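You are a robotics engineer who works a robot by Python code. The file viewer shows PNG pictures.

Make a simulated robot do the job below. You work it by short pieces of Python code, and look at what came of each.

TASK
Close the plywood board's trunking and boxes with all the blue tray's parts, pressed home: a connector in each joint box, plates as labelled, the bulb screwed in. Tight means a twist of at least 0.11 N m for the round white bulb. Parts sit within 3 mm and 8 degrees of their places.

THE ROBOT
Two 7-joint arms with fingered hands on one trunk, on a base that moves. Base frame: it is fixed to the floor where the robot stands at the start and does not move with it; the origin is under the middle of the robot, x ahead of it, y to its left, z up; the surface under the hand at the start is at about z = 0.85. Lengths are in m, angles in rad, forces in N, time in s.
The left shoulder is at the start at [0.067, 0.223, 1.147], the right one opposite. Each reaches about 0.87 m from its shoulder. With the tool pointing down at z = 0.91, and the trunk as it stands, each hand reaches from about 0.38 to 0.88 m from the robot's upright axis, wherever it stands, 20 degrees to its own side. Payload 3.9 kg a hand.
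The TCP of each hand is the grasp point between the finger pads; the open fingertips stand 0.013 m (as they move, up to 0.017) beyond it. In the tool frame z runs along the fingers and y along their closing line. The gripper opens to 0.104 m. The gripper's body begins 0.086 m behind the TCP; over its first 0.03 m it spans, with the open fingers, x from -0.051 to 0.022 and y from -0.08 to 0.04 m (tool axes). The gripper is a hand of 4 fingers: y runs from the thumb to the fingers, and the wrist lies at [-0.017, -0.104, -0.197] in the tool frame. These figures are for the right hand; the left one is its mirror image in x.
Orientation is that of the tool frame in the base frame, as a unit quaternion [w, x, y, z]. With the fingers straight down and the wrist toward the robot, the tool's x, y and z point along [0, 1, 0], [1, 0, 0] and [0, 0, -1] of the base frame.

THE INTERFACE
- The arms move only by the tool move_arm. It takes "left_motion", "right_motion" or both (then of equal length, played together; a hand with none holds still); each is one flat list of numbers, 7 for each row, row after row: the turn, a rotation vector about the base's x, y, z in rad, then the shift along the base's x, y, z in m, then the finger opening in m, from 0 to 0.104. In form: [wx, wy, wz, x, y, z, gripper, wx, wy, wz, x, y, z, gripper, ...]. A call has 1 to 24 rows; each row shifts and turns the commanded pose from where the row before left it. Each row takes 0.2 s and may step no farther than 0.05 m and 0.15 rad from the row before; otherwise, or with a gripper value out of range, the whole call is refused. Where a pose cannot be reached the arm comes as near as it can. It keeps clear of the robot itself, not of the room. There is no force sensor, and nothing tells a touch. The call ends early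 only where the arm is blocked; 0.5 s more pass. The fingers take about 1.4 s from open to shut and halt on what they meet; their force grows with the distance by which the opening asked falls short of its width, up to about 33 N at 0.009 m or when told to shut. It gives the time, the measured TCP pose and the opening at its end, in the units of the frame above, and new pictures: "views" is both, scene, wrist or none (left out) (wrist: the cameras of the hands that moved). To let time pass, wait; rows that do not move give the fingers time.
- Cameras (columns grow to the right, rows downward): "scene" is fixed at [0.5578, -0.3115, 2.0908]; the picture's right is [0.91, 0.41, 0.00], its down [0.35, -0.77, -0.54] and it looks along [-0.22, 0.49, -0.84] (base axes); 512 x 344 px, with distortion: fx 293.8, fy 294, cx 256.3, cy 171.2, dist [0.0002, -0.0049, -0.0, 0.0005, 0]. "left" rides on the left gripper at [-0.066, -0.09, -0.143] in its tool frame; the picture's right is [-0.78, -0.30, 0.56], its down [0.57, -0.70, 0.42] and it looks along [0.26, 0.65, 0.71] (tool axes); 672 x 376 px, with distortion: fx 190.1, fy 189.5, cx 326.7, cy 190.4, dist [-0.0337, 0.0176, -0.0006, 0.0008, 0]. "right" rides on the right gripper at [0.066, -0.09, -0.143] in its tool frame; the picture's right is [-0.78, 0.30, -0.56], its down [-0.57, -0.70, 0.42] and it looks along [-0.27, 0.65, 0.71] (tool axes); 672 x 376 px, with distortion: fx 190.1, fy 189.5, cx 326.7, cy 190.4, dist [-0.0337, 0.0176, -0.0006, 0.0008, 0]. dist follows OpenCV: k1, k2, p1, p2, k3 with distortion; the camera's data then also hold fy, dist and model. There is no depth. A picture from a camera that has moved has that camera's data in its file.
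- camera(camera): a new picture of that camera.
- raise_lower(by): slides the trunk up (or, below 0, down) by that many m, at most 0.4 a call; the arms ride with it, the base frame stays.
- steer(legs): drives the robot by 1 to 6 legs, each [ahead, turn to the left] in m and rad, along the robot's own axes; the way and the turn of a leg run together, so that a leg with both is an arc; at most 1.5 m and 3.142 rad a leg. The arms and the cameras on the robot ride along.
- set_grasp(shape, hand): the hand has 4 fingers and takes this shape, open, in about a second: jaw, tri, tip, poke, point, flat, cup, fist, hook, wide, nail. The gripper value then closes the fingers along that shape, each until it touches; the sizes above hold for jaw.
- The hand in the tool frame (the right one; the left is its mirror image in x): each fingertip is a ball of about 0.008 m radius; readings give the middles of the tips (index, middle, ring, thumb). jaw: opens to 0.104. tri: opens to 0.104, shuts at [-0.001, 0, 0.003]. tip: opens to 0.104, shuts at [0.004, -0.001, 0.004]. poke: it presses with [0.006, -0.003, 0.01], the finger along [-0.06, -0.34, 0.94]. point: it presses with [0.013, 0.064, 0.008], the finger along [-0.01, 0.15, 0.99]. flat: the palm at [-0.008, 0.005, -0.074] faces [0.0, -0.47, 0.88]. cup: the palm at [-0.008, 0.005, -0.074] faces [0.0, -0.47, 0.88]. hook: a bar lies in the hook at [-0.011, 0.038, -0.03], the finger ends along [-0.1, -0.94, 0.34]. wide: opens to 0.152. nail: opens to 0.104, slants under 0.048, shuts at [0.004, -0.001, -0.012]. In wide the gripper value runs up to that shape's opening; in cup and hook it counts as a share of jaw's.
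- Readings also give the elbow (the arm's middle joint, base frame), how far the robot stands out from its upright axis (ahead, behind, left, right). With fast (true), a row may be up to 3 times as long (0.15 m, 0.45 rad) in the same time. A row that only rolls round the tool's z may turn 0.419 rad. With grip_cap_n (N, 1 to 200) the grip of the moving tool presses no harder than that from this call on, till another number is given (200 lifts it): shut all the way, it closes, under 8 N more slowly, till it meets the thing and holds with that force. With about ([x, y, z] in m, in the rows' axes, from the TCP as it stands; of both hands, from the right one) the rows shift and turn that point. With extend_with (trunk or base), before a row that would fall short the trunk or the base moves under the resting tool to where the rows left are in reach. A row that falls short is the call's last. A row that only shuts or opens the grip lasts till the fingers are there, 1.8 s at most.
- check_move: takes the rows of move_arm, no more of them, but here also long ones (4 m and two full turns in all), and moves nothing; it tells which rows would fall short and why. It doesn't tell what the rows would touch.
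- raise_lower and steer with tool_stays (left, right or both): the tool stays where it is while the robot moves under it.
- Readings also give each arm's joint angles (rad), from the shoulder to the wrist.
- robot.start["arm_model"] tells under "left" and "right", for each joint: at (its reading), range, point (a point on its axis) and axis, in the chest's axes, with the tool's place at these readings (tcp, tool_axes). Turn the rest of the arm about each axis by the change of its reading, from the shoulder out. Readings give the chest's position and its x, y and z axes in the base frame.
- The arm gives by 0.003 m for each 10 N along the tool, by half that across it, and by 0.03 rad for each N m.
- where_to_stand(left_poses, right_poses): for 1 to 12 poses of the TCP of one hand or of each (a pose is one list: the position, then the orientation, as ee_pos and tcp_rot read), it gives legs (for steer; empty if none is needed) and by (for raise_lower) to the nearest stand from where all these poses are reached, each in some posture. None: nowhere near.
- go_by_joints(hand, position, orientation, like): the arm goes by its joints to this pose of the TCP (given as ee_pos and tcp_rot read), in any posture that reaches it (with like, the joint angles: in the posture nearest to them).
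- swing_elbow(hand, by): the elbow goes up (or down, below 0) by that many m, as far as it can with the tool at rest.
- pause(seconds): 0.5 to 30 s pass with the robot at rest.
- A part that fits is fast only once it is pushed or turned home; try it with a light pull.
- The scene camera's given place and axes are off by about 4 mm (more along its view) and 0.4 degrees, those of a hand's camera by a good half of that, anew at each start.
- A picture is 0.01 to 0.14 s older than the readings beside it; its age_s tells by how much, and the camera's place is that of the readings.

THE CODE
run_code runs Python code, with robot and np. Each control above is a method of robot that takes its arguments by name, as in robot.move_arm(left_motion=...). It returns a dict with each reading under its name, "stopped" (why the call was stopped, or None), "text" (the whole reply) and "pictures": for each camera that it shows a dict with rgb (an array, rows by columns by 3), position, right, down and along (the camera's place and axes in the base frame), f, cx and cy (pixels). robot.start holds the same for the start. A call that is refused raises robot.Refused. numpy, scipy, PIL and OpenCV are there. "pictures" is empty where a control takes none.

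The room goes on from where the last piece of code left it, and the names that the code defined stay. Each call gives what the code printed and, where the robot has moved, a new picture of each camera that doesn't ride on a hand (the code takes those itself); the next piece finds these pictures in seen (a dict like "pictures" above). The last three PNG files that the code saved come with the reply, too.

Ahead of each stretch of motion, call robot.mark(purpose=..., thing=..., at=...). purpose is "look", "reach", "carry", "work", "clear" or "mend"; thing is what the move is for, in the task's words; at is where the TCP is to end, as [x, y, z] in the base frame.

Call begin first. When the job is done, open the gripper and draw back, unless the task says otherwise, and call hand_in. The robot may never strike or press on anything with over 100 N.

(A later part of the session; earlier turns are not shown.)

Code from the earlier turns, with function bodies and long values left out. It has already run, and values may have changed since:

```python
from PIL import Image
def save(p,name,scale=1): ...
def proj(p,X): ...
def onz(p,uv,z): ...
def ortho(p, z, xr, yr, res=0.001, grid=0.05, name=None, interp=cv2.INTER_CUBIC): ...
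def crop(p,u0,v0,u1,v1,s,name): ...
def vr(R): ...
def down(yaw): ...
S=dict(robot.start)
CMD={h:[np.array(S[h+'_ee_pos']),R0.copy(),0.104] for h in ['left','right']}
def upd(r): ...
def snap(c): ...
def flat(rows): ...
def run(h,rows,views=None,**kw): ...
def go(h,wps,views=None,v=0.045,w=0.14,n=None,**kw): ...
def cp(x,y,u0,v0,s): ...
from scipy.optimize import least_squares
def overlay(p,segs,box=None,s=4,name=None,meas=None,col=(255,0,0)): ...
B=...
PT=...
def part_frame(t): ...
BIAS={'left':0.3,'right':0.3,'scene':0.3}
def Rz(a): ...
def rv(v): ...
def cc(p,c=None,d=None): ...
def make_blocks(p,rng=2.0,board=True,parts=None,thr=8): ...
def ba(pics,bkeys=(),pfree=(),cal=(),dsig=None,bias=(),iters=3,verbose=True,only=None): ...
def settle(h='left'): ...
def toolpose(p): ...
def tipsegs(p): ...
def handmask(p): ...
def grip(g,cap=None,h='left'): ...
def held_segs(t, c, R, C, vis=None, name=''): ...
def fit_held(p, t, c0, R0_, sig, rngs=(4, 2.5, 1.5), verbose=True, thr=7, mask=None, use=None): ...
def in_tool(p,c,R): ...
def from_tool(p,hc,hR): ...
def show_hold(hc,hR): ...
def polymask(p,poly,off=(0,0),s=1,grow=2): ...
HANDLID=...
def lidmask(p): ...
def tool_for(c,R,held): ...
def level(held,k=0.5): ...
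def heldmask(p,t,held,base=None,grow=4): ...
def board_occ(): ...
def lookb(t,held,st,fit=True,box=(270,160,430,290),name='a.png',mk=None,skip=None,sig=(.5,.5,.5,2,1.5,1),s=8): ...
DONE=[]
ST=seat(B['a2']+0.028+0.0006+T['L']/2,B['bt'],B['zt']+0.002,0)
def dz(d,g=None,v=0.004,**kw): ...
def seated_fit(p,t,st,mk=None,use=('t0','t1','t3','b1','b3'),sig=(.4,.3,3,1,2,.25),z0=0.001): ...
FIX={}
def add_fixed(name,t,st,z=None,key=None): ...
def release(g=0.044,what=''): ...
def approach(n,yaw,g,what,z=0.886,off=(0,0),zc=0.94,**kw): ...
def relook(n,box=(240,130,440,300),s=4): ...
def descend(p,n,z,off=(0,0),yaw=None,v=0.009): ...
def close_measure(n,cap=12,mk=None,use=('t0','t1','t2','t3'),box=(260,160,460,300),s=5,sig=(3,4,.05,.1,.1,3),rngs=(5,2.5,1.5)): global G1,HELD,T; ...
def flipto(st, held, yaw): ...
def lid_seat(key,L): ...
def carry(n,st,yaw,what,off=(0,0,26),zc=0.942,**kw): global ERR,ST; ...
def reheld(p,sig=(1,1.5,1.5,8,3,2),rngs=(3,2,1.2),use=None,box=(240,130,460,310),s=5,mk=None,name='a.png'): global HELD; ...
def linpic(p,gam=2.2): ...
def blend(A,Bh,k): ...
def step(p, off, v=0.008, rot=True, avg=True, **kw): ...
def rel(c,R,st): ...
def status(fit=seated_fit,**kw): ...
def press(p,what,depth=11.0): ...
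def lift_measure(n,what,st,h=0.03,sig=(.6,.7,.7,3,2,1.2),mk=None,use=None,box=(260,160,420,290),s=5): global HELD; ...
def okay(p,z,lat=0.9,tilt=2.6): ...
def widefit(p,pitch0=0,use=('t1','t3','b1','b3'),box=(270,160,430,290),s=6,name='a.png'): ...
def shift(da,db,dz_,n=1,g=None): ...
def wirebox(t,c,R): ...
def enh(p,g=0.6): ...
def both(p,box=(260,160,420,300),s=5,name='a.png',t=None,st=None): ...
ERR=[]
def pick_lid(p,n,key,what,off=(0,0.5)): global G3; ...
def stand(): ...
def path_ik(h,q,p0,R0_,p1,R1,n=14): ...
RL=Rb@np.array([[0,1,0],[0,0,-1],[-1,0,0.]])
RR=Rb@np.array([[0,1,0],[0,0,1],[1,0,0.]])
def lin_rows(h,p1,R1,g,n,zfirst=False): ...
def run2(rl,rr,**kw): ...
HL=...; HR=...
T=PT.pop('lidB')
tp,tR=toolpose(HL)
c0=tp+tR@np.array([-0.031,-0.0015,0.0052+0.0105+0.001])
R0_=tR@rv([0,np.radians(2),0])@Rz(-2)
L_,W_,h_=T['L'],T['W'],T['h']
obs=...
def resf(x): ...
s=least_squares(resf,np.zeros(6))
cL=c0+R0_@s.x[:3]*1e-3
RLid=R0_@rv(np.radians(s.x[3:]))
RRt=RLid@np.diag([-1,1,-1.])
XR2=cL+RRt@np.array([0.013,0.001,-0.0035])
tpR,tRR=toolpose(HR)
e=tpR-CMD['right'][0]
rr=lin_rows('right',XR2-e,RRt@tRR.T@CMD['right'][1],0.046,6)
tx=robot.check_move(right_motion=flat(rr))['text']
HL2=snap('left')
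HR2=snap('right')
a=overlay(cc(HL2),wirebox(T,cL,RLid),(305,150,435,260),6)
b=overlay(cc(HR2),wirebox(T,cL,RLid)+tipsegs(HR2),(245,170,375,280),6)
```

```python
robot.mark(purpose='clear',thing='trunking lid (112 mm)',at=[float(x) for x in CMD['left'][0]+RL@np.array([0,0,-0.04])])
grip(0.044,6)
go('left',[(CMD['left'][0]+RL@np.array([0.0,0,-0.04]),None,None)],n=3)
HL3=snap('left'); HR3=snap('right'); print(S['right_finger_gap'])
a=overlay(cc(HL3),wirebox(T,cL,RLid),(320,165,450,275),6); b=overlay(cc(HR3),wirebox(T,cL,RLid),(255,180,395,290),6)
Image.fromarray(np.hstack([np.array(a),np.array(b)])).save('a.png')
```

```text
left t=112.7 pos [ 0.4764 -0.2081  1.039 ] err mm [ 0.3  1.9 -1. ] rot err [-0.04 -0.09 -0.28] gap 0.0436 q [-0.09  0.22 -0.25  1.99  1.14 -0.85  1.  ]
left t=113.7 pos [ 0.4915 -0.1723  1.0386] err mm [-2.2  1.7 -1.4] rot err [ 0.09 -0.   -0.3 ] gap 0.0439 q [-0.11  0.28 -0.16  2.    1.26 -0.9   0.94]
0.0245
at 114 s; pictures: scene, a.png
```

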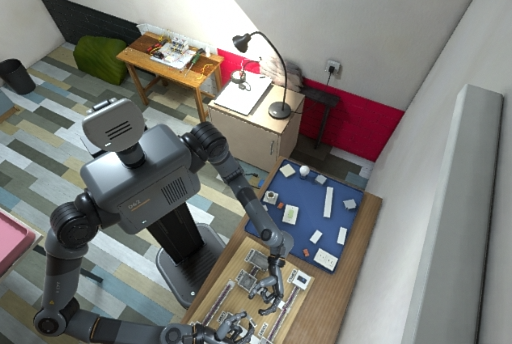

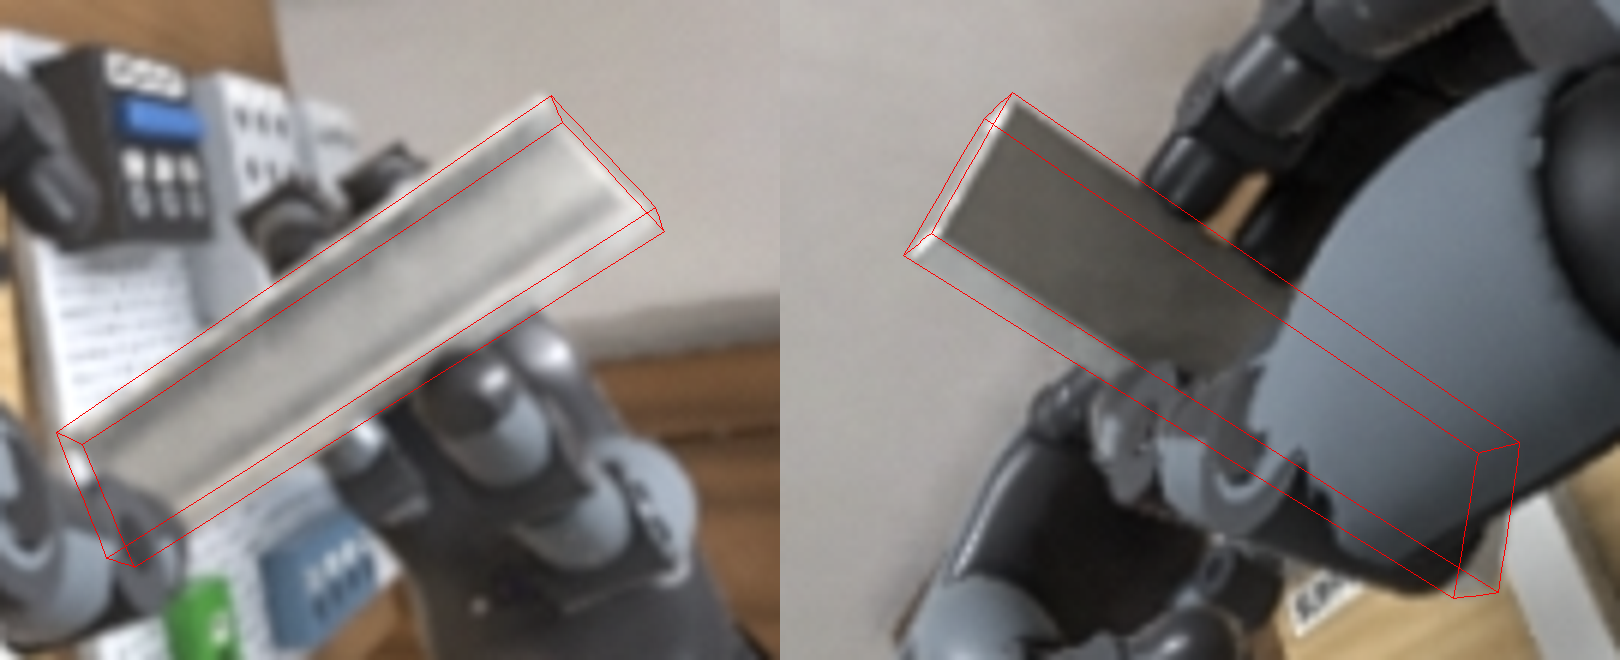

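```python
HANDLIDR=[(365,185),(400,85),(500,0),(600,-100),(1000,-200),(2600,-100),(2600,1400),(1200,1400),(900,430),(790,470),(710,515),(690,565),(640,592),(480,545),(400,520),(330,490),(310,420),(330,380),(385,360),(430,380),(485,345),(510,295),(440,230)]
def lidmask(p): return polymask(p,HANDLID,(260,160),8,2) if p['cam']=='left' else polymask(p,HANDLIDR,(255,180),6,2)
_hm=handmask
def handmask(p,_hm=_hm):
    if p['cam']=='right' and p['id']>5: return polymask(p,HANDLIDR,(255,180),6,5)
    return _hm(p)
obs=[(HL3,[-L_/2,W_/2,-h_],cp(540,93,320,165,6)),(HL3,[-L_/2,-W_/2,0],cp(658,230,320,165,6)),(HL3,[L_/2,W_/2,-h_],cp(60,432,320,165,6)),
     (HR3,[-L_/2,W_/2,0],cp(234,99,255,180,6)),(HR3,[-L_/2,-W_/2,0],cp(162,237,255,180,6)),(HR3,[-L_/2,-W_/2,-h_],cp(133,259,255,180,6)),(HR3,[L_/2,-W_/2,0],cp(722,583,255,180,6))]
c0,R0_=cL,RLid
s=least_squares(resf,np.zeros(6)); print(s.x.round(2),s.fun.round(1)); c2=c0+R0_@s.x[:3]*1e-3;R2=R0_@rv(np.radians(s.x[3:]))
show_hold(*in_tool(HR3,c2,R2))
c3,R3=fit_held(HR3,dict(T,ch='rgb'),c2,R2,(1,1,.8,2,1,1),rngs=(2,1.2),mask=lidmask(HR3),thr=4); HELD=in_tool(HR3,c3,R3); show_hold(*HELD)
overlay(cc(HR3),HR3['hsegs'],(255,180,395,290),6,'a.png',HR3['hmeas']);
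```

```text
[ 0.89  0.94 -0.04  0.32 -0.95  0.38] [ 0.8  0.4 -0.6  0.  -2.1 -0.5  0.4 -1.1 -1.7 -0.3 -0.9 -0.1  1.5  1.2
  0.6  0.6 -0.   0.1 -0.5  0.2]
in tool [-14.37  -0.47   1.87] rot [-0.72 -0.29  0.12]
held dx [ 0.76  0.02 -2.12 -3.01  1.13 -0.45] sd [0.23 0.34 0.51 0.83 0.42 0.27] {'t0': (7, -0.08), 't1': (13, -0.3), 't2': (15, -0.15), 't3': (24, -0.03), 'b3': (15, -0.42)}
in tool [-15.16  -0.43   3.98] rot [ 0.41  2.72 -0.35]
at 114 s; pictures: a.png
```

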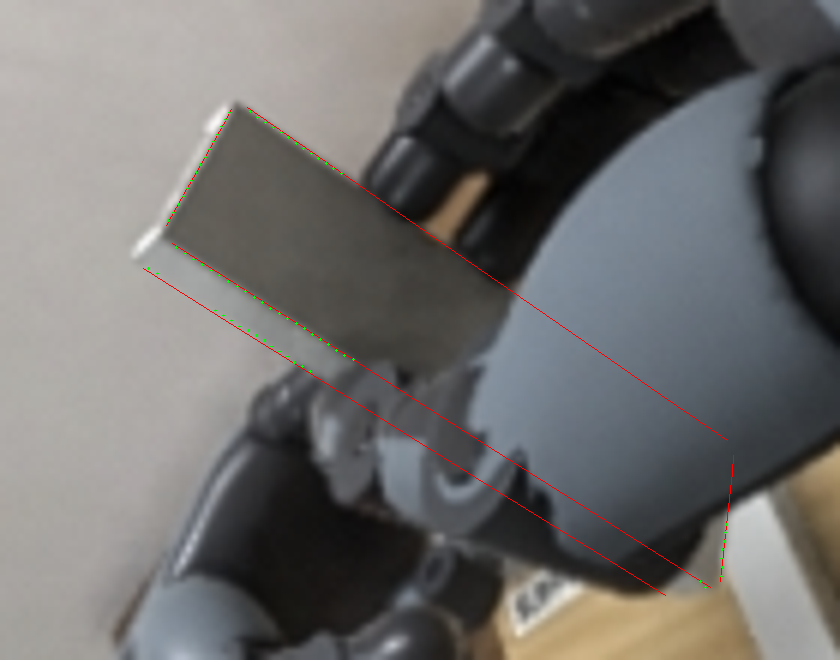

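```python
b0=BIAS['right']; BIAS['right']=-0.15
c3,R3=fit_held(HR3,dict(T,ch='rgb'),c2,R2,(1,1,.8,2,1,1),rngs=(2,1.2),mask=lidmask(HR3),thr=4); HELD=in_tool(HR3,c3,R3); show_hold(*HELD); BIAS['right']=b0
HELD=level(HELD,0.6)
H='right'
def lookb(t,held,st,fit=True,box=None,name='a.png',mk=None,skip=None,sig=(.5,.5,.5,2,1.5,1),s=5):
    box=box or ((270,160,430,290) if H=='left' else (240,160,400,290))
    p=snap(H); p['mask']=heldmask(p,t,held); p['skip']=tuple(DONE) if skip is None else skip
    tp,tR=locate2(p); print('tool vs cmd',((tp-CMD[H][0])*1e3).round(1),np.degrees(vr(tR@CMD[H][1].T)).round(2),'n',[len(b['idx']) for b in p['blocks']],'d',p['d'].round(2),'gap',S[H+'_finger_gap'])
    print('pred',*rel(*from_tool(p,*held),st))
    if fit:
        c,R=fit_held(p,dict(t,ch='rgb'),*from_tool(p,*held),sig,rngs=(2,1.2),mask=(mk or lidmask)(p),thr=5); print('seen',*rel(c,R,st)); p['seen']=(c,R)
        if name: overlay(cc(p),held_segs(t,*from_tool(p,*held),cc(p)['position'])[0],box,s,name,p['hmeas'])
    return p
def locate2(p):
    # board rims and trunking, plus the parts already fitted on the board
    global PT
    keep=PT; PT={k:dict(v) for k,v in FIX.items() if not v.get('hide')}; p['occ']=board_occ() 
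    try:
        p['dsig']=np.array([.06,.06,.06,1,1,1.])
        for rng in (2.5,1.3):
            make_blocks(p,rng,True,list(PT))
            for b in p['blocks']:
                if b['o']!='B': b['tau']=np.hypot(b['tau'],0.35)
            ba([p],verbose=False,iters=2)
    finally: PT=keep
    return toolpose(p)
def step(p,off,v=0.008,rot=True,avg=True,**kw):
    tp,tR=toolpose(p); ERR.append(tp-CMD[H][0]); e=ERR[-1] if not avg else 0.5*ERR[-1]+0.5*np.mean(ERR[-3:],0)
    c=ST[0]+Rz(B['yaw'])@np.array(off,float)*1e-3
    if rot: dp,dR=tool_for(c,ST[1],HELD)
    else: dR=tR; dp=c-tR@HELD[0]
    return go(H,[(dp-e,dR@tR.T@CMD[H][1],None)],v=v,**kw)
def dz(d,g=None,v=0.004,**kw): return go(H,[(CMD[H][0]+[0,0,d*1e-3],None,g)],v=v,**kw)
def shift(da,db,dz_,n=1,g=None): return go(H,[(CMD[H][0]+Rz(B['yaw'])@np.array([da,db,dz_])*1e-3,None,g)],n=n)
def grip(g,cap=None): return run(H,[[0,0,0,0,0,0,g]],**({} if cap is None else {'grip_cap_n':cap}))
def release(g=0.044,what=''):
    robot.mark(purpose='clear',thing=what,at=[float(x) for x in CMD[H][0]+[0,0,0.03]]); grip(g)
ST=flipto(lid_seat('B',T['L']),HELD,-8); ERR=[]
tp,tR=tool_for(ST[0]+Rz(B['yaw'])@np.array([0,1.5,30])*1e-3,ST[1],HELD); print(tp)
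t=PT['lidH']; 
rl=lin_rows('left',np.array([t['x'],t['y'],0.93]),down(t['yaw']-90),0.040,18)
rr=np.vstack([[[0,0,0,0,0,0,0.019]]*3,lin_rows('right',tp+[0,0,0.025],tR,0.019,15)])
print(np.linalg.norm(rl[:,3:6],axis=1).max(),np.linalg.norm(rl[:,:3],axis=1).max(),np.linalg.norm(rr[:,:3],axis=1).max())
rl=np.vstack([rl,[[0,0,0,0,0,-0.015,0.04]]*2,[[0,0,0,0,0,-0.012,0.04]]]); rr=np.vstack([rr,[[0,0,0,0,0,-0.025/3,0.019]]*3])
tx=robot.check_move(left_motion=flat(rl),right_motion=flat(rr))['text']; print(tx)
if tx.startswith('every row is in reach'):
    robot.mark(purpose='carry',thing='trunking lid (112 mm)',at=[float(x) for x in tool_for(*ST,HELD)[0]])
    run2(rl,rr); p=lookb(T,HELD,ST,s=6)
```

```text
held dx [ 0.52 -0.27 -1.59 -1.78  0.9  -0.57] sd [0.22 0.33 0.51 0.83 0.41 0.26] {'t0': (8, -0.06), 't1': (13, -0.23), 't2': (15, -0.06), 't3': (23, 0.06), 'b3': (16, -0.42)}
in tool [-14.91  -0.73   3.45] rot [ 0.18  1.49 -0.46]
[ 0.58364369 -0.17158089  0.91039852]
0.03524533871423683 0.09529934640636091 0.12826814056264013
every row is in reach
left fingertips at the last pose, as now bent (base frame): [[0.633, 0.387, 0.884], [0.629, 0.408, 0.884], [0.589, 0.419, 0.942], [0.571, 0.385, 0.885]]
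right fingertips at the last pose, as now bent (base frame): [[0.605, -0.165, 0.907], [0.602, -0.185, 0.907], [0.574, -0.2, 0.975], [0.564, -0.169, 0.909]]
left t=118.5 pos [0.6032 0.3903 0.8891] err mm [-0.8  0.4  1.1] rot err [-0.18  0.15 -0.1 ] gap 0.0399 q [-0.5   0.78  0.22  1.72  0.47 -0.8   0.64]
right t=118.5 pos [ 0.5833 -0.1714  0.9103] err mm [-0.3  0.2 -0.1] rot err [0.1  0.15 0.11] gap 0.0196 q [ 1.73  0.09 -2.29  1.01 -1.73  0.39 -1.76]
tool vs cmd [ 0.4  0.1 -0.6] [0.05 0.07 0.11] n [85, 75, 28, 59] d [ 0.02 -0.01 -0.06 -1.45  0.39  0.21] gap 0.0196
pred [ 0.41  1.61 29.35] [0.04 0.07 0.11]
held dx [-0.04  0.14  0.29  2.37 -1.64 -1.24] sd [0.25 0.26 0.42 1.25 0.5  0.29] {'t0': (5, 0.12), 't2': (2, 0.15), 't3': (19, 0.16), 'b3': (22, -0.25)}
seen [ 0.55  1.65 29.63] [-1.6  -2.3  -1.13]
at 118 s; pictures: scene, a.png
```

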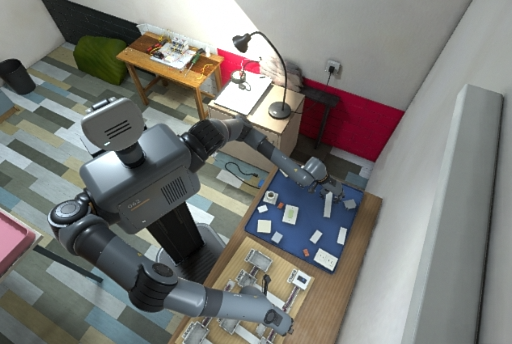

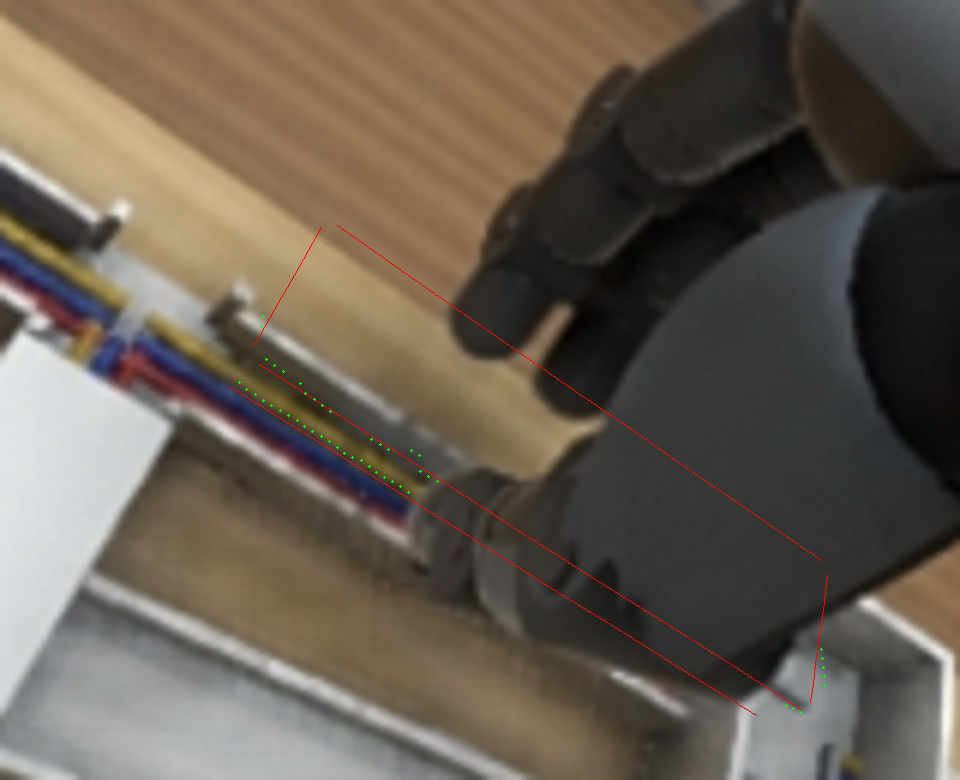

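```python
save(p,'a.png',2); PR1=p
ortho(cc(p),0.871,(0.42,0.64),(-0.32,-0.06),0.0003,name='b.png');
```

```text
at 118 s; pictures: a.png, b.png
```

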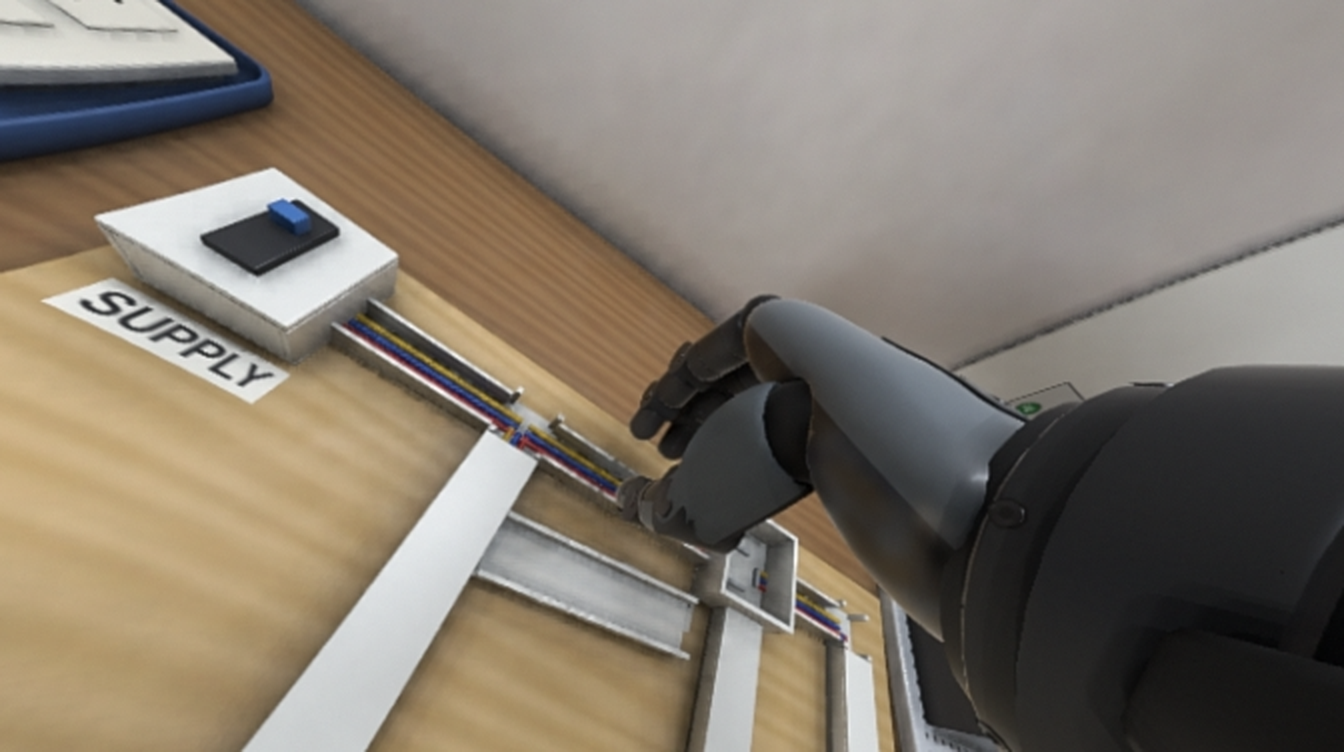

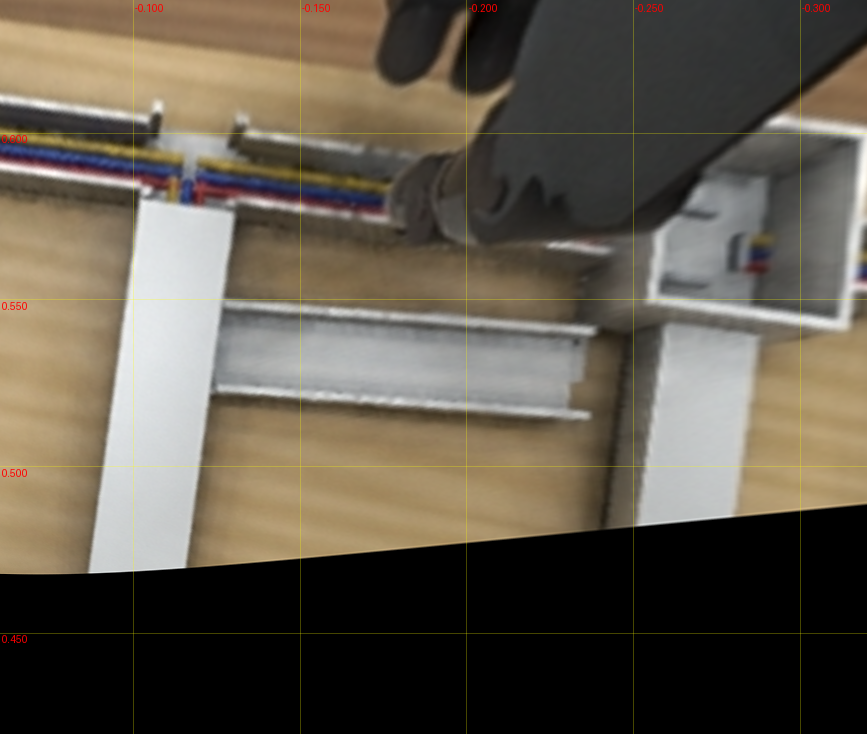

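```python
T.update(x=0.5325,y=-0.1815,z=0.8715,yaw=85.7)
robot.mark(purpose='mend',thing='dropped trunking lid (112 mm)',at=[0.535,-0.152,0.87])
upd(robot.set_grasp(shape='nail',hand='right')); CMD['right'][2]=0.104; print(S['right_fingertips'])
R=down(T['yaw']-90); tgt=np.array([T['x'],T['y'],0.895])+R@np.array([0.028-0.004,0,0])
rows=lin_rows('right',tgt,R,0.038,5); print(robot.check_move(right_motion=flat(rows))['text'])
run('right',rows); settle('right'); print(np.round(np.array(S['right_fingertips'])*1e3,1))
p=snap('right'); p['skip']=tuple(DONE); tp,tR=locate2(p); print(tp)
overlay(cc(p),wirebox(T,*part_frame(T))+tipsegs(p),(250,140,420,320),6,'a.png');
```

```text
[[0.0115, 0.0558, 0.0046], [-0.0109, -0.0026, -0.043], [-0.0297, -0.0076, -0.054], [0.0007, -0.0584, 0.0019]]
every row is in reach
right fingertips at the last pose, as now bent (base frame): [[0.591, -0.15, 0.892], [0.531, -0.168, 0.94], [0.525, -0.187, 0.95], [0.477, -0.152, 0.894]]
right t=120.9 pos [ 0.5366 -0.1568  0.8951] err mm [2.3 0.8 0.1] rot err [-0.26 -0.4  -0.32] gap 0.0471 q [ 1.67  0.21 -2.11  1.25 -2.14  0.54 -1.55]
right t=121.5 pos [ 0.5349 -0.1584  0.895 ] err mm [ 0.6 -0.8  0. ] rot err [ 0.32 -0.17  0.17] gap 0.0382 q [ 1.67  0.22 -2.11  1.25 -2.13  0.52 -1.56]
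[[ 10.7  24.8 -12.5]
 [-11.2  -3.6 -46.3]
 [-29.4  -7.1 -54.3]
 [  0.8 -27.9 -13.3]]
[ 0.53494548 -0.1574359   0.89412094]
at 122 s; pictures: scene, a.png
```

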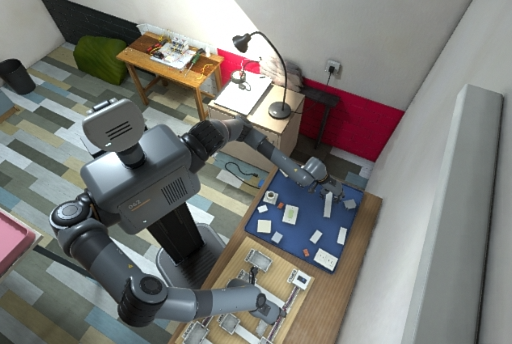

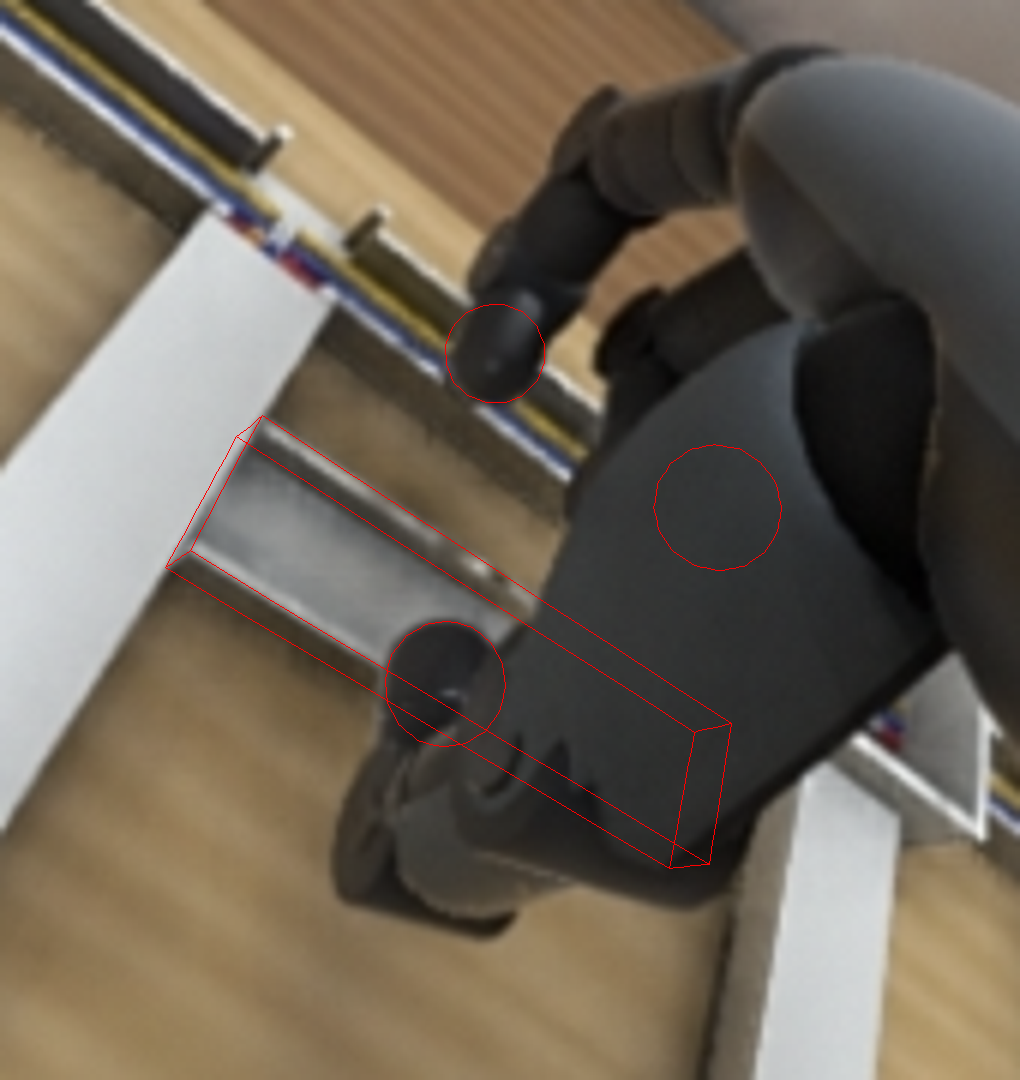

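```python
T['x']-=0.0008
R=down(T['yaw']-90-13); u=Rz(T['yaw'])[:,0]
mid=np.array([T['x'],T['y'],0])+u*0.036
tgt=mid-R@np.array([0.0055,-0.0015,0])+[-0.001,0,0]
go('right',[([tgt[0],tgt[1],0.872],R,None)],v=0.012)
for z in(0.862,0.859):
    go('right',[([tgt[0],tgt[1],z],R,None)],v=0.005)
    p=snap('right'); p['skip']=tuple(DONE); tp,tR=locate2(p); print(tp,(tp-CMD['right'][0])*1e3,np.round(p['tips'][[0,3]]*1e3,1))
    if tp[2]-z>0.001: break
overlay(cc(p),wirebox(T,*part_frame(T))+tipsegs(p),(250,140,420,320),6,'a.png');
```

```text
right t=122.6 pos [ 0.5337 -0.1523  0.8716] err mm [ 0.5 -1.  -0.4] rot err [ 0.16 -0.02  0.05] gap 0.0369 q [ 1.55  0.14 -2.04  1.15 -2.18  0.72 -1.43]
right t=123.4 pos [ 0.535 -0.152  0.868] err mm [ 1.8 -0.7  6. ] rot err [ 0.13 -0.76  0.05] gap 0.0376 q [ 1.54  0.13 -2.04  1.14 -2.21  0.72 -1.4 ]
[ 0.5339093  -0.15207641  0.86713239] [ 0.71348388 -0.77782659  5.13238668] [[  8.9  24.7 -13.1]
 [  0.9 -27.2 -12.9]]
at 123 s; pictures: scene, a.png
```

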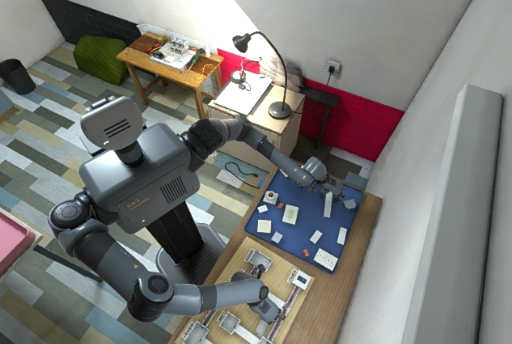

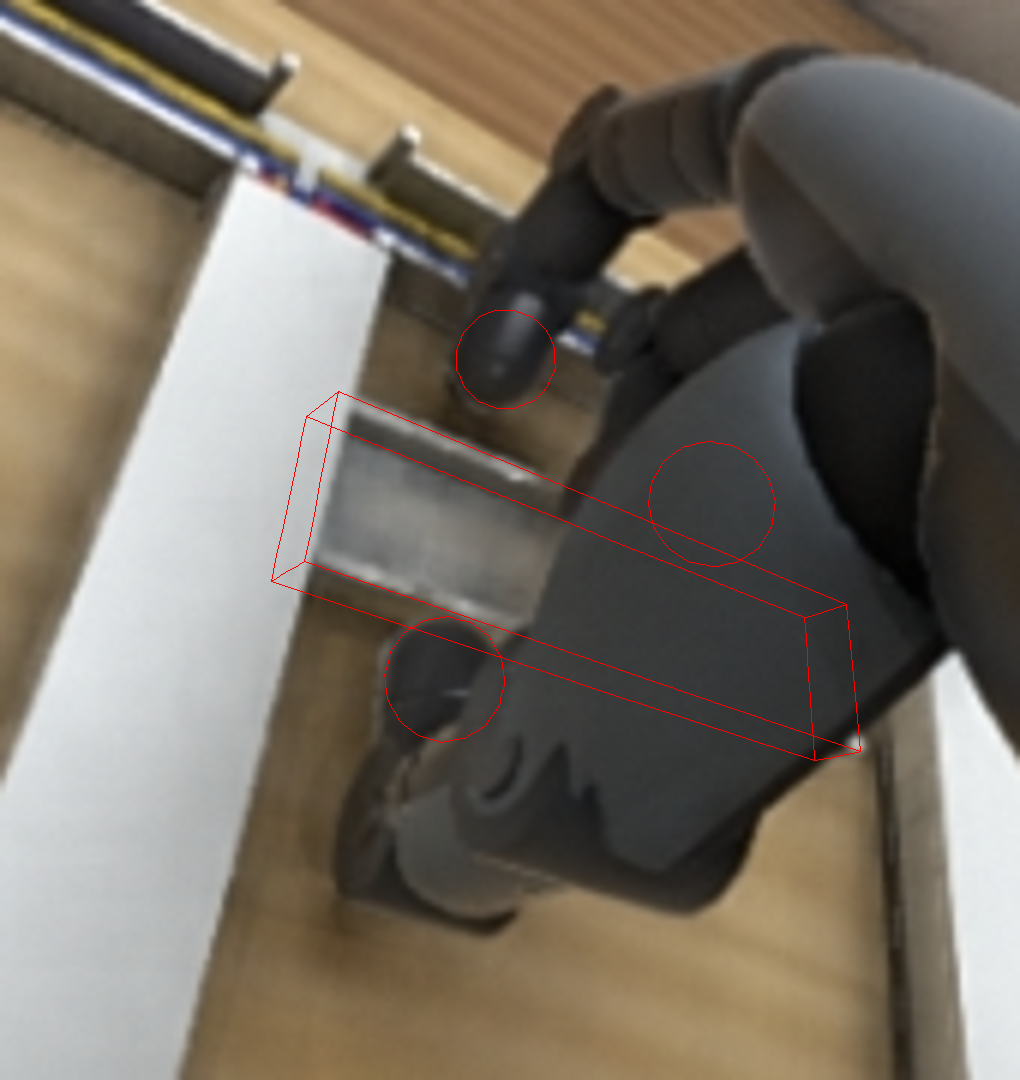

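```python
c=CMD['right'][0].copy()
run('right',[[0,0,0,0,0,0.013,0.038],[0,0,0,-0.004,0,0.015,0.056],[0,0,0,-0.003,0,0.0,0.056]]); settle('right'); print(np.round(np.array(S['right_fingertips'])*1e3,1))
tips=np.array(S['right_fingertips']); R=CMD['right'][1]
ix=np.array([T['x'],T['y'],0])+u*0.028+np.array([u[1],-u[0],0])*(0.0137+0.0105)
tg=ix-R@tips[0]; print(tg)
go('right',[([tg[0],tg[1],0.886],None,None),([tg[0],tg[1],0.8785],None,None)],v=0.006)
p=snap('right'); p['skip']=tuple(DONE); tp,tR=locate2(p); print(tp,(tp-CMD['right'][0])*1e3)
overlay(cc(p),wirebox(T,*part_frame(T))+tipsegs(p),(250,140,420,320),5,'a.png');
```

```text
right t=124.5 pos [ 0.527  -0.1501  0.8909] err mm [0.8 1.2 0.9] rot err [ 0.   -0.    0.21] gap 0.0556 q [ 1.6   0.19 -2.03  1.24 -2.18  0.75 -1.4 ]
right t=125.0 pos [ 0.5267 -0.1502  0.8911] err mm [0.5 1.1 1.1] rot err [ 0.   -0.    0.21] gap 0.0556 q [ 1.6   0.19 -2.03  1.24 -2.18  0.75 -1.4 ]
[[ 10.2  35.6  -5.3]
 [-10.8  -3.  -45.5]
 [-29.7  -7.2 -53.4]
 [  1.4 -37.4  -7.7]]
[ 0.52090858 -0.15454532 -0.0053    ]
right t=126.0 pos [ 0.5214 -0.1545  0.8788] err mm [0.5 0.  0.3] rot err [ 0.   -0.    0.21] gap 0.0556 q [ 1.58  0.18 -2.04  1.23 -2.21  0.74 -1.38]
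[ 0.52195429 -0.15384602  0.87768166] [ 1.04571042  0.69929767 -0.81834237]
at 126 s; pictures: scene, a.png
```

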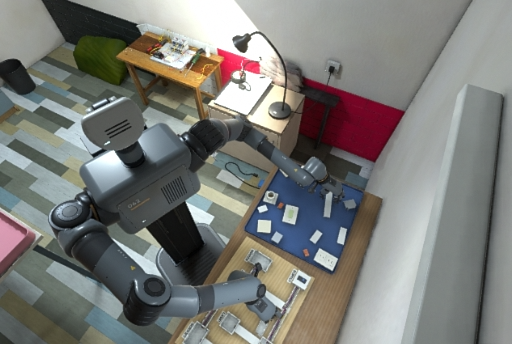

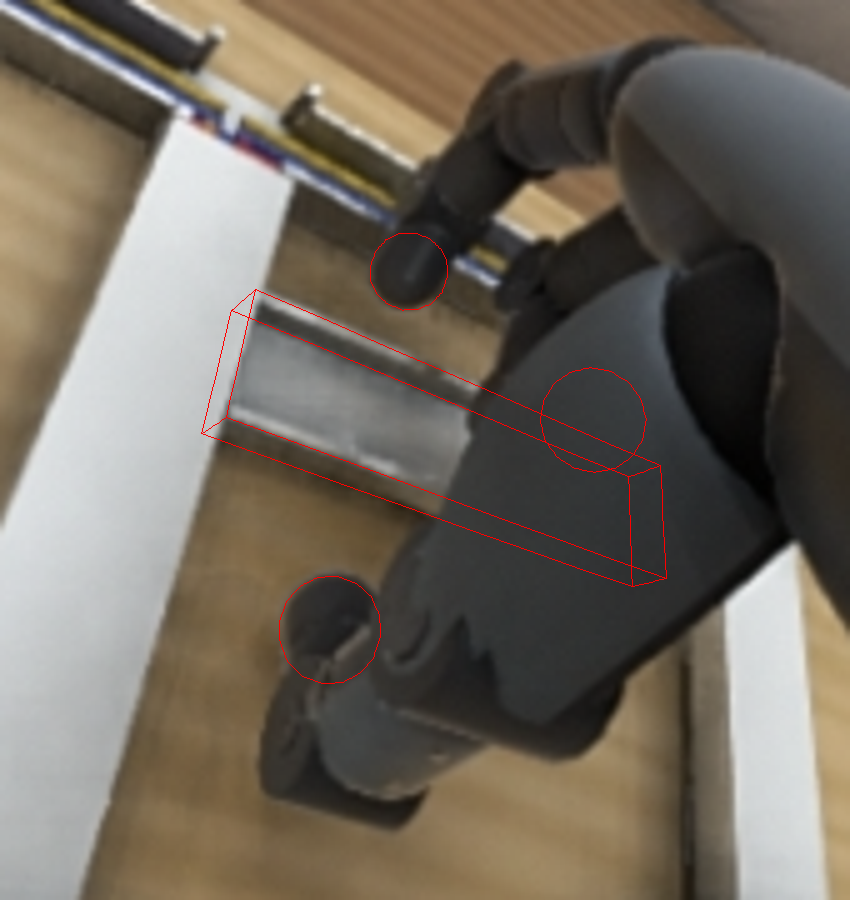

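```python
c=CMD['right'][0].copy()
go('right',[([c[0]-0.001,c[1],0.8705],None,None)],v=0.005)
p=snap('right'); p['skip']=tuple(DONE); tp,tR=locate2(p); print(tp,(tp-CMD['right'][0])*1e3)
if tp[2]<0.871:
    go('right',[([c[0]-0.006,c[1],0.869],None,None),([c[0]-0.024,c[1]+0.001,0.869],None,None)],v=0.006)
    p=snap('right'); p['skip']=tuple(DONE); tp,tR=locate2(p); print(tp,(tp-CMD['right'][0])*1e3)
overlay(cc(p),wirebox(T,*part_frame(T))+tipsegs(p),(250,140,420,320),5,'a.png');
```

```text
right t=126.9 pos [ 0.5205 -0.1548  0.8696] err mm [ 0.6 -0.3 -0.9] rot err [ 0.   -0.    0.21] gap 0.0556 q [ 1.56  0.17 -2.04  1.21 -2.22  0.74 -1.38]
[ 0.52111585 -0.15311389  0.86927241] [ 1.20727685  1.43142157 -1.22759487]
right t=128.2 pos [ 0.4981 -0.1541  0.8695] err mm [ 1.2 -0.6  0.5] rot err [ 0.07 -0.09  0.21] gap 0.0557 q [ 1.53  0.22 -2.    1.32 -2.32  0.81 -1.31]
[ 0.49802243 -0.15307132  0.8688759 ] [ 1.11385472  0.47399829 -0.12409779]
at 128 s; pictures: scene, a.png
```

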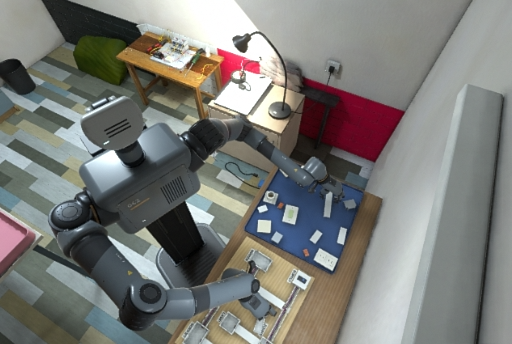

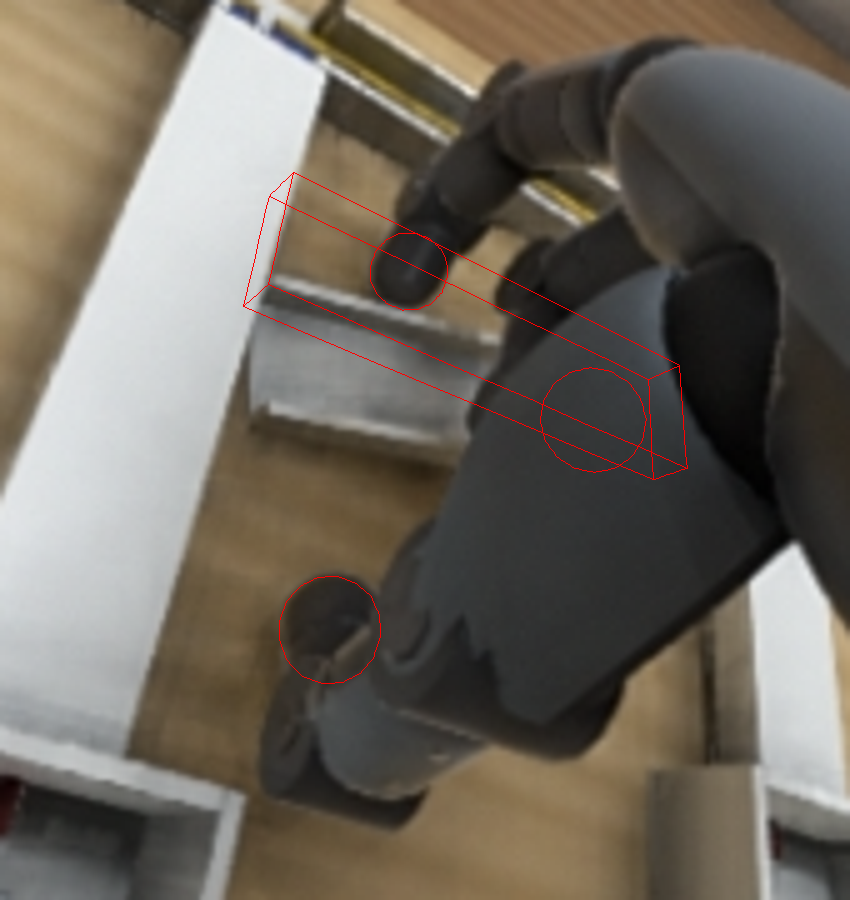

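```python
X=onz(cc(p),[cp(272,281,250,140,5),cp(497,344,250,140,5),cp(266,407,250,140,5),cp(462,443,250,140,5)],0.8715); print(X.round(4))
d=(X[0]-X[1])/np.linalg.norm(X[0]-X[1])+(X[2]-X[3])/np.linalg.norm(X[2]-X[3]); u=d/np.linalg.norm(d); e=(X[0]+X[2])/2
c=e-u*T['L']/2; T.update(x=c[0],y=c[1],yaw=np.degrees(np.arctan2(u[1],u[0]))); print(T)
R=down(T['yaw']-90-12); mid=c+u*0.034; tgt=mid-R@np.array([0.005,-0.0015,0])-[0.001,0.0005,0]; print(tgt)
go('right',[([tgt[0],tgt[1],0.870],R,0.040)],n=3)
for z in(0.863,0.860,0.857):
    go('right',[([tgt[0],tgt[1],z],R,None)],v=0.004)
    p=snap('right'); p['skip']=tuple(DONE); tp,tR=locate2(p); print(tp,(tp-CMD['right'][0])*1e3,np.round(p['tips'][[0,3]]*1e3,1))
    if tp[2]-z>0.0005: break
overlay(cc(p),wirebox(T,*part_frame(T))+tipsegs(p),(250,140,420,320),5,'a.png');
```

```text
[[ 0.5232 -0.1252  0.8715]
 [ 0.5278 -0.1792  0.8715]
 [ 0.4983 -0.1272  0.8715]
 [ 0.5029 -0.17    0.8715]]
{'x': np.float64(0.5161009057148436), 'y': np.float64(-0.18198422765423916), 'yaw': np.float64(95.49875609219816), 'L': np.float64(0.1120641892680295), 'W': 0.0275, 'z': 0.8715, 'h': 0.0105, 'k': 'lid', 'ch': 'rgb'}
[ 0.51276712 -0.15377837  0.8715    ]
right t=129.3 pos [ 0.5131 -0.1541  0.8707] err mm [ 0.3 -0.3  0.7] rot err [-0.15  0.17  0.02] gap 0.0418 q [ 1.55  0.23 -2.04  1.28 -2.3   0.64 -1.49]
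right t=130.0 pos [ 0.5118 -0.1538  0.8635] err mm [-1.  -0.   0.5] rot err [-0.08  0.09  0.02] gap 0.0393 q [ 1.53  0.22 -2.04  1.25 -2.31  0.63 -1.48]
[ 0.5123602  -0.15339084  0.8618113 ] [-0.40691968  0.38752593 -1.18869794] [[ 10.5  27.  -10.5]
 [  2.  -28.1 -12.7]]
right t=130.6 pos [ 0.5132 -0.1525  0.8602] err mm [0.4 1.3 0.2] rot err [-0.08  0.09  0.02] gap 0.0391 q [ 1.52  0.21 -2.04  1.25 -2.31  0.63 -1.48]
[ 0.51248379 -0.15213895  0.85958686] [-0.28332321  1.63942079 -0.41313725] [[  9.3  26.  -11.6]
 [  2.  -28.1 -12.7]]
right t=131.2 pos [ 0.5132 -0.1528  0.8601] err mm [0.4 1.  3.1] rot err [-0.    0.   -0.15] gap 0.0403 q [ 1.52  0.21 -2.04  1.24 -2.31  0.63 -1.48]
[ 0.51295834 -0.15220673  0.858151  ] [0.19122281 1.57163629 1.15100101] [[ 10.5  27.1 -12.5]
 [  2.  -28.1 -12.7]]
at 131 s; pictures: scene, a.png
```

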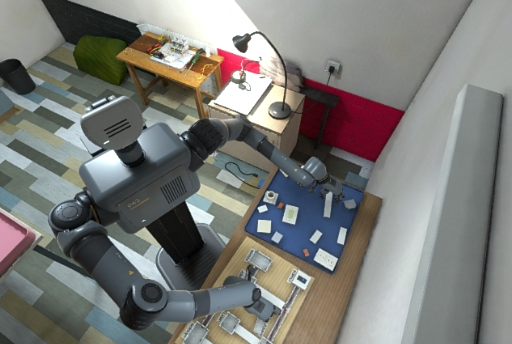

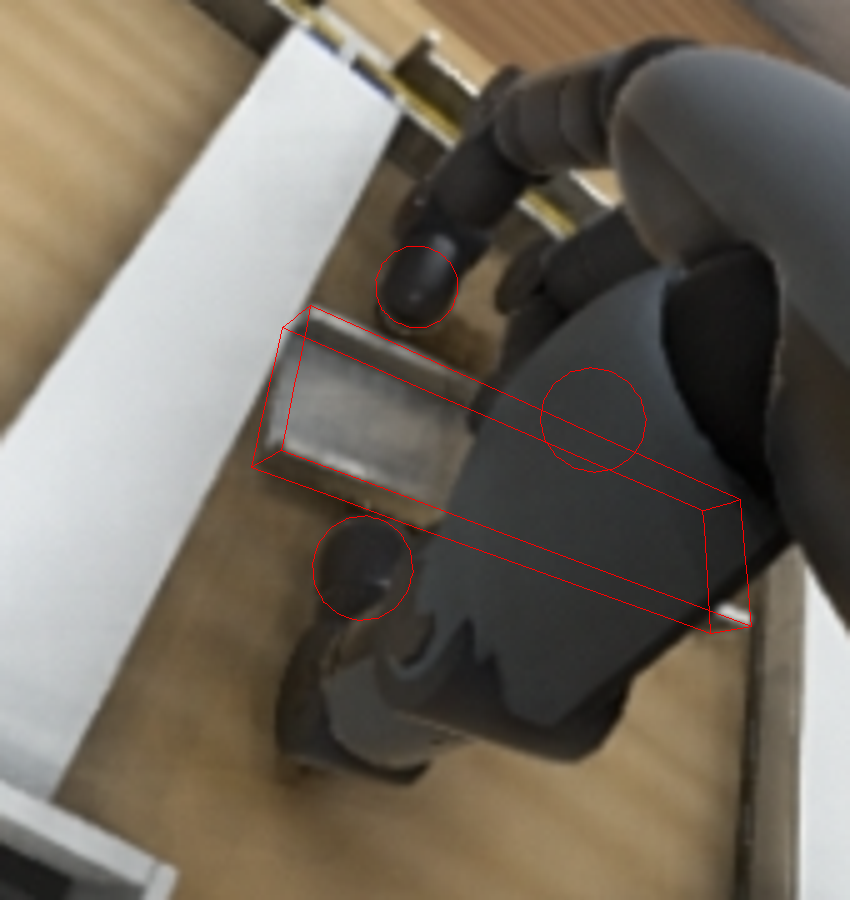

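```python
dz(1.2); grip(0.0,5); upd(robot.pause(seconds=0.5)); print(S['right_finger_gap'],np.round(np.array(S['right_fingertips'])[[0,3]]*1e3,1))
p1=snap('right')
dz(32,v=0.008); p2=snap('right'); print(S['right_finger_gap'],np.round(np.array(S['right_fingertips'])[[0,3]]*1e3,1))
upd(robot.pause(seconds=1.0)); p3=snap('right'); print(S['right_finger_gap'])
Image.fromarray(np.hstack([np.array(crop(enh(q,.7),280,170,430,310,4,None)) for q in(p1,p2,p3)])).save('a.png')
```

```text
right t=131.9 pos [ 0.5125 -0.1533  0.8604] err mm [-0.3  0.5  2.2] rot err [ 0.08 -0.09 -0.15] gap 0.0397 q [ 1.52  0.21 -2.04  1.24 -2.32  0.63 -1.48]
right t=132.6 pos [ 0.5129 -0.1538  0.86  ] err mm [ 0.1 -0.   1.8] rot err [-0.    0.   -0.15] gap 0.0292 q [ 1.52  0.21 -2.04  1.24 -2.31  0.63 -1.49]
0.025 [[  8.9  17.4 -12.2]
 [ -0.3 -22.6 -14.5]]
right t=134.3 pos [ 0.5127 -0.1529  0.8907] err mm [-0.1  0.9  0.5] rot err [-0.    0.   -0.15] gap 0.0221 q [ 1.59  0.26 -2.02  1.33 -2.27  0.65 -1.5 ]
0.0221 [[  8.5  18.1 -10.8]
 [  0.1 -20.8 -12.8]]
0.0221
at 135 s; pictures: scene, a.png
```

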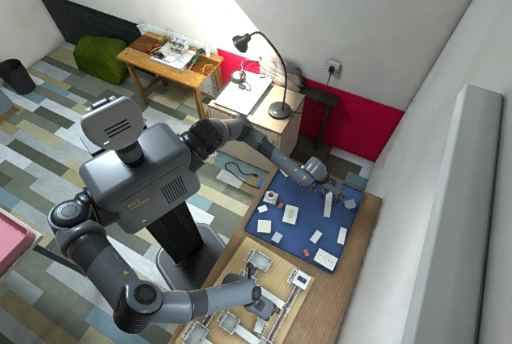

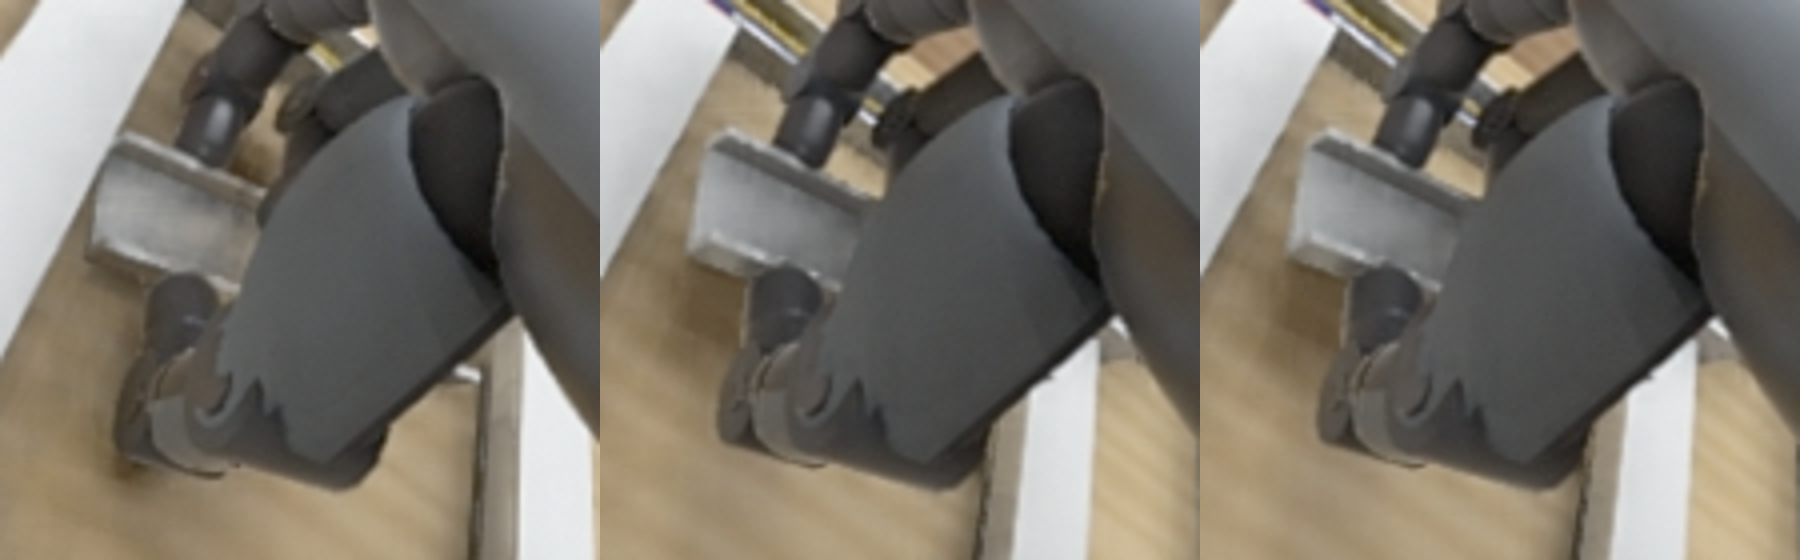

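```python
tp,tR=locate2(dict(p1,skip=tuple(DONE))) if 0 else (None,None)
p1['skip']=tuple(DONE); tp,tR=locate2(p1)
cB=np.array([T['x'],T['y'],0.8612]); RB=Rz(T['yaw'])@np.diag([1,-1,-1.])   # lid frame: z out of its top face (now down)
HB=in_tool(p1,cB,RB); print((HB[0]*1e3).round(1),HB[1].round(3))
XR=Rz(-26)@np.array([0.535,0.0,1.08])
cL=XR+RR@HB[0]; RLid=RR@HB[1]
RLt=RLid@np.diag([-1,1,-1.])
if (RLt[:,1]@RL[:,1])<0: RLt=RLt@Rz(180)
print(np.degrees(vr(RLt@RL.T)),cL)
XL=cL+RLt@np.array([0.008,0,-0.07])
rr=lin_rows('right',XR,RR,0.0,20,True); rl=lin_rows('left',XL,RLt,0.046,20)
p0=CMD['left'][0]; X=p0+np.cumsum(rl[:,3:6],0); u_=np.linspace(0,1,21)[1:]; X[:,2]=p0[2]+(XL[2]-p0[2])*(1-(1-u_)**2.5); rl[:,3:6]=np.diff(np.vstack([p0,X]),axis=0)
print(np.linalg.norm(rl[:,3:6],axis=1).max(),np.linalg.norm(rl[:,:3],axis=1).max(),np.linalg.norm(rr[:,:3],axis=1).max())
tx=robot.check_move(left_motion=flat(rl),right_motion=flat(rr))['text']; print(tx)
if tx.startswith('every row is in reach'):
    robot.mark(purpose='mend',thing='dropped trunking lid (112 mm)',at=[float(x) for x in XR])
    run2(rl,rr); HL=snap('left'); HR=snap('right')
    cL,RLid=from_tool(HR,*HB)
    a=overlay(cc(HL),wirebox(T,cL,RLid)+tipsegs(HL),(285,180,425,310),6); b=overlay(cc(HR),wirebox(T,cL,RLid),(280,170,420,300),6)
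    Image.fromarray(np.hstack([np.array(a),np.array(b)])).save('a.png')
```

```text
[-28.8   6.5  -3.1] [[ 0.977  0.211  0.001]
 [-0.211  0.977  0.001]
 [-0.001 -0.001  1.   ]]
[ -5.31200623 -10.97846258  -0.0684964 ] [ 0.47383487 -0.23451407  1.05114633]
0.03517306834715761 0.08681163918569824 0.11596470751158008
every row is in reach
left fingertips at the last pose, as now bent (base frame): [[0.525, -0.185, 1.046], [0.522, -0.183, 1.027], [0.513, -0.114, 1.016], [0.475, -0.159, 1.05]]
right fingertips at the last pose, as now bent (base frame): [[0.494, -0.253, 1.081], [0.451, -0.281, 1.071], [0.437, -0.283, 1.056], [0.458, -0.238, 1.089]]
left t=139.8 pos [ 0.5006 -0.1691  1.0432] err mm [-2.4  1.7 -0.2] rot err [-0.14  0.04 -0.28] gap 0.0443 q [-0.1   0.29 -0.13  1.92  1.46 -0.82  0.6 ]
right t=139.8 pos [ 0.4824 -0.2351  1.079 ] err mm [ 1.5 -0.6 -1. ] rot err [-0.07  0.11 -0.33] gap 0.0232 q [ 1.2   1.09 -1.76  1.7  -1.87 -0.39 -1.09]
at 140 s; pictures: scene, a.png
```

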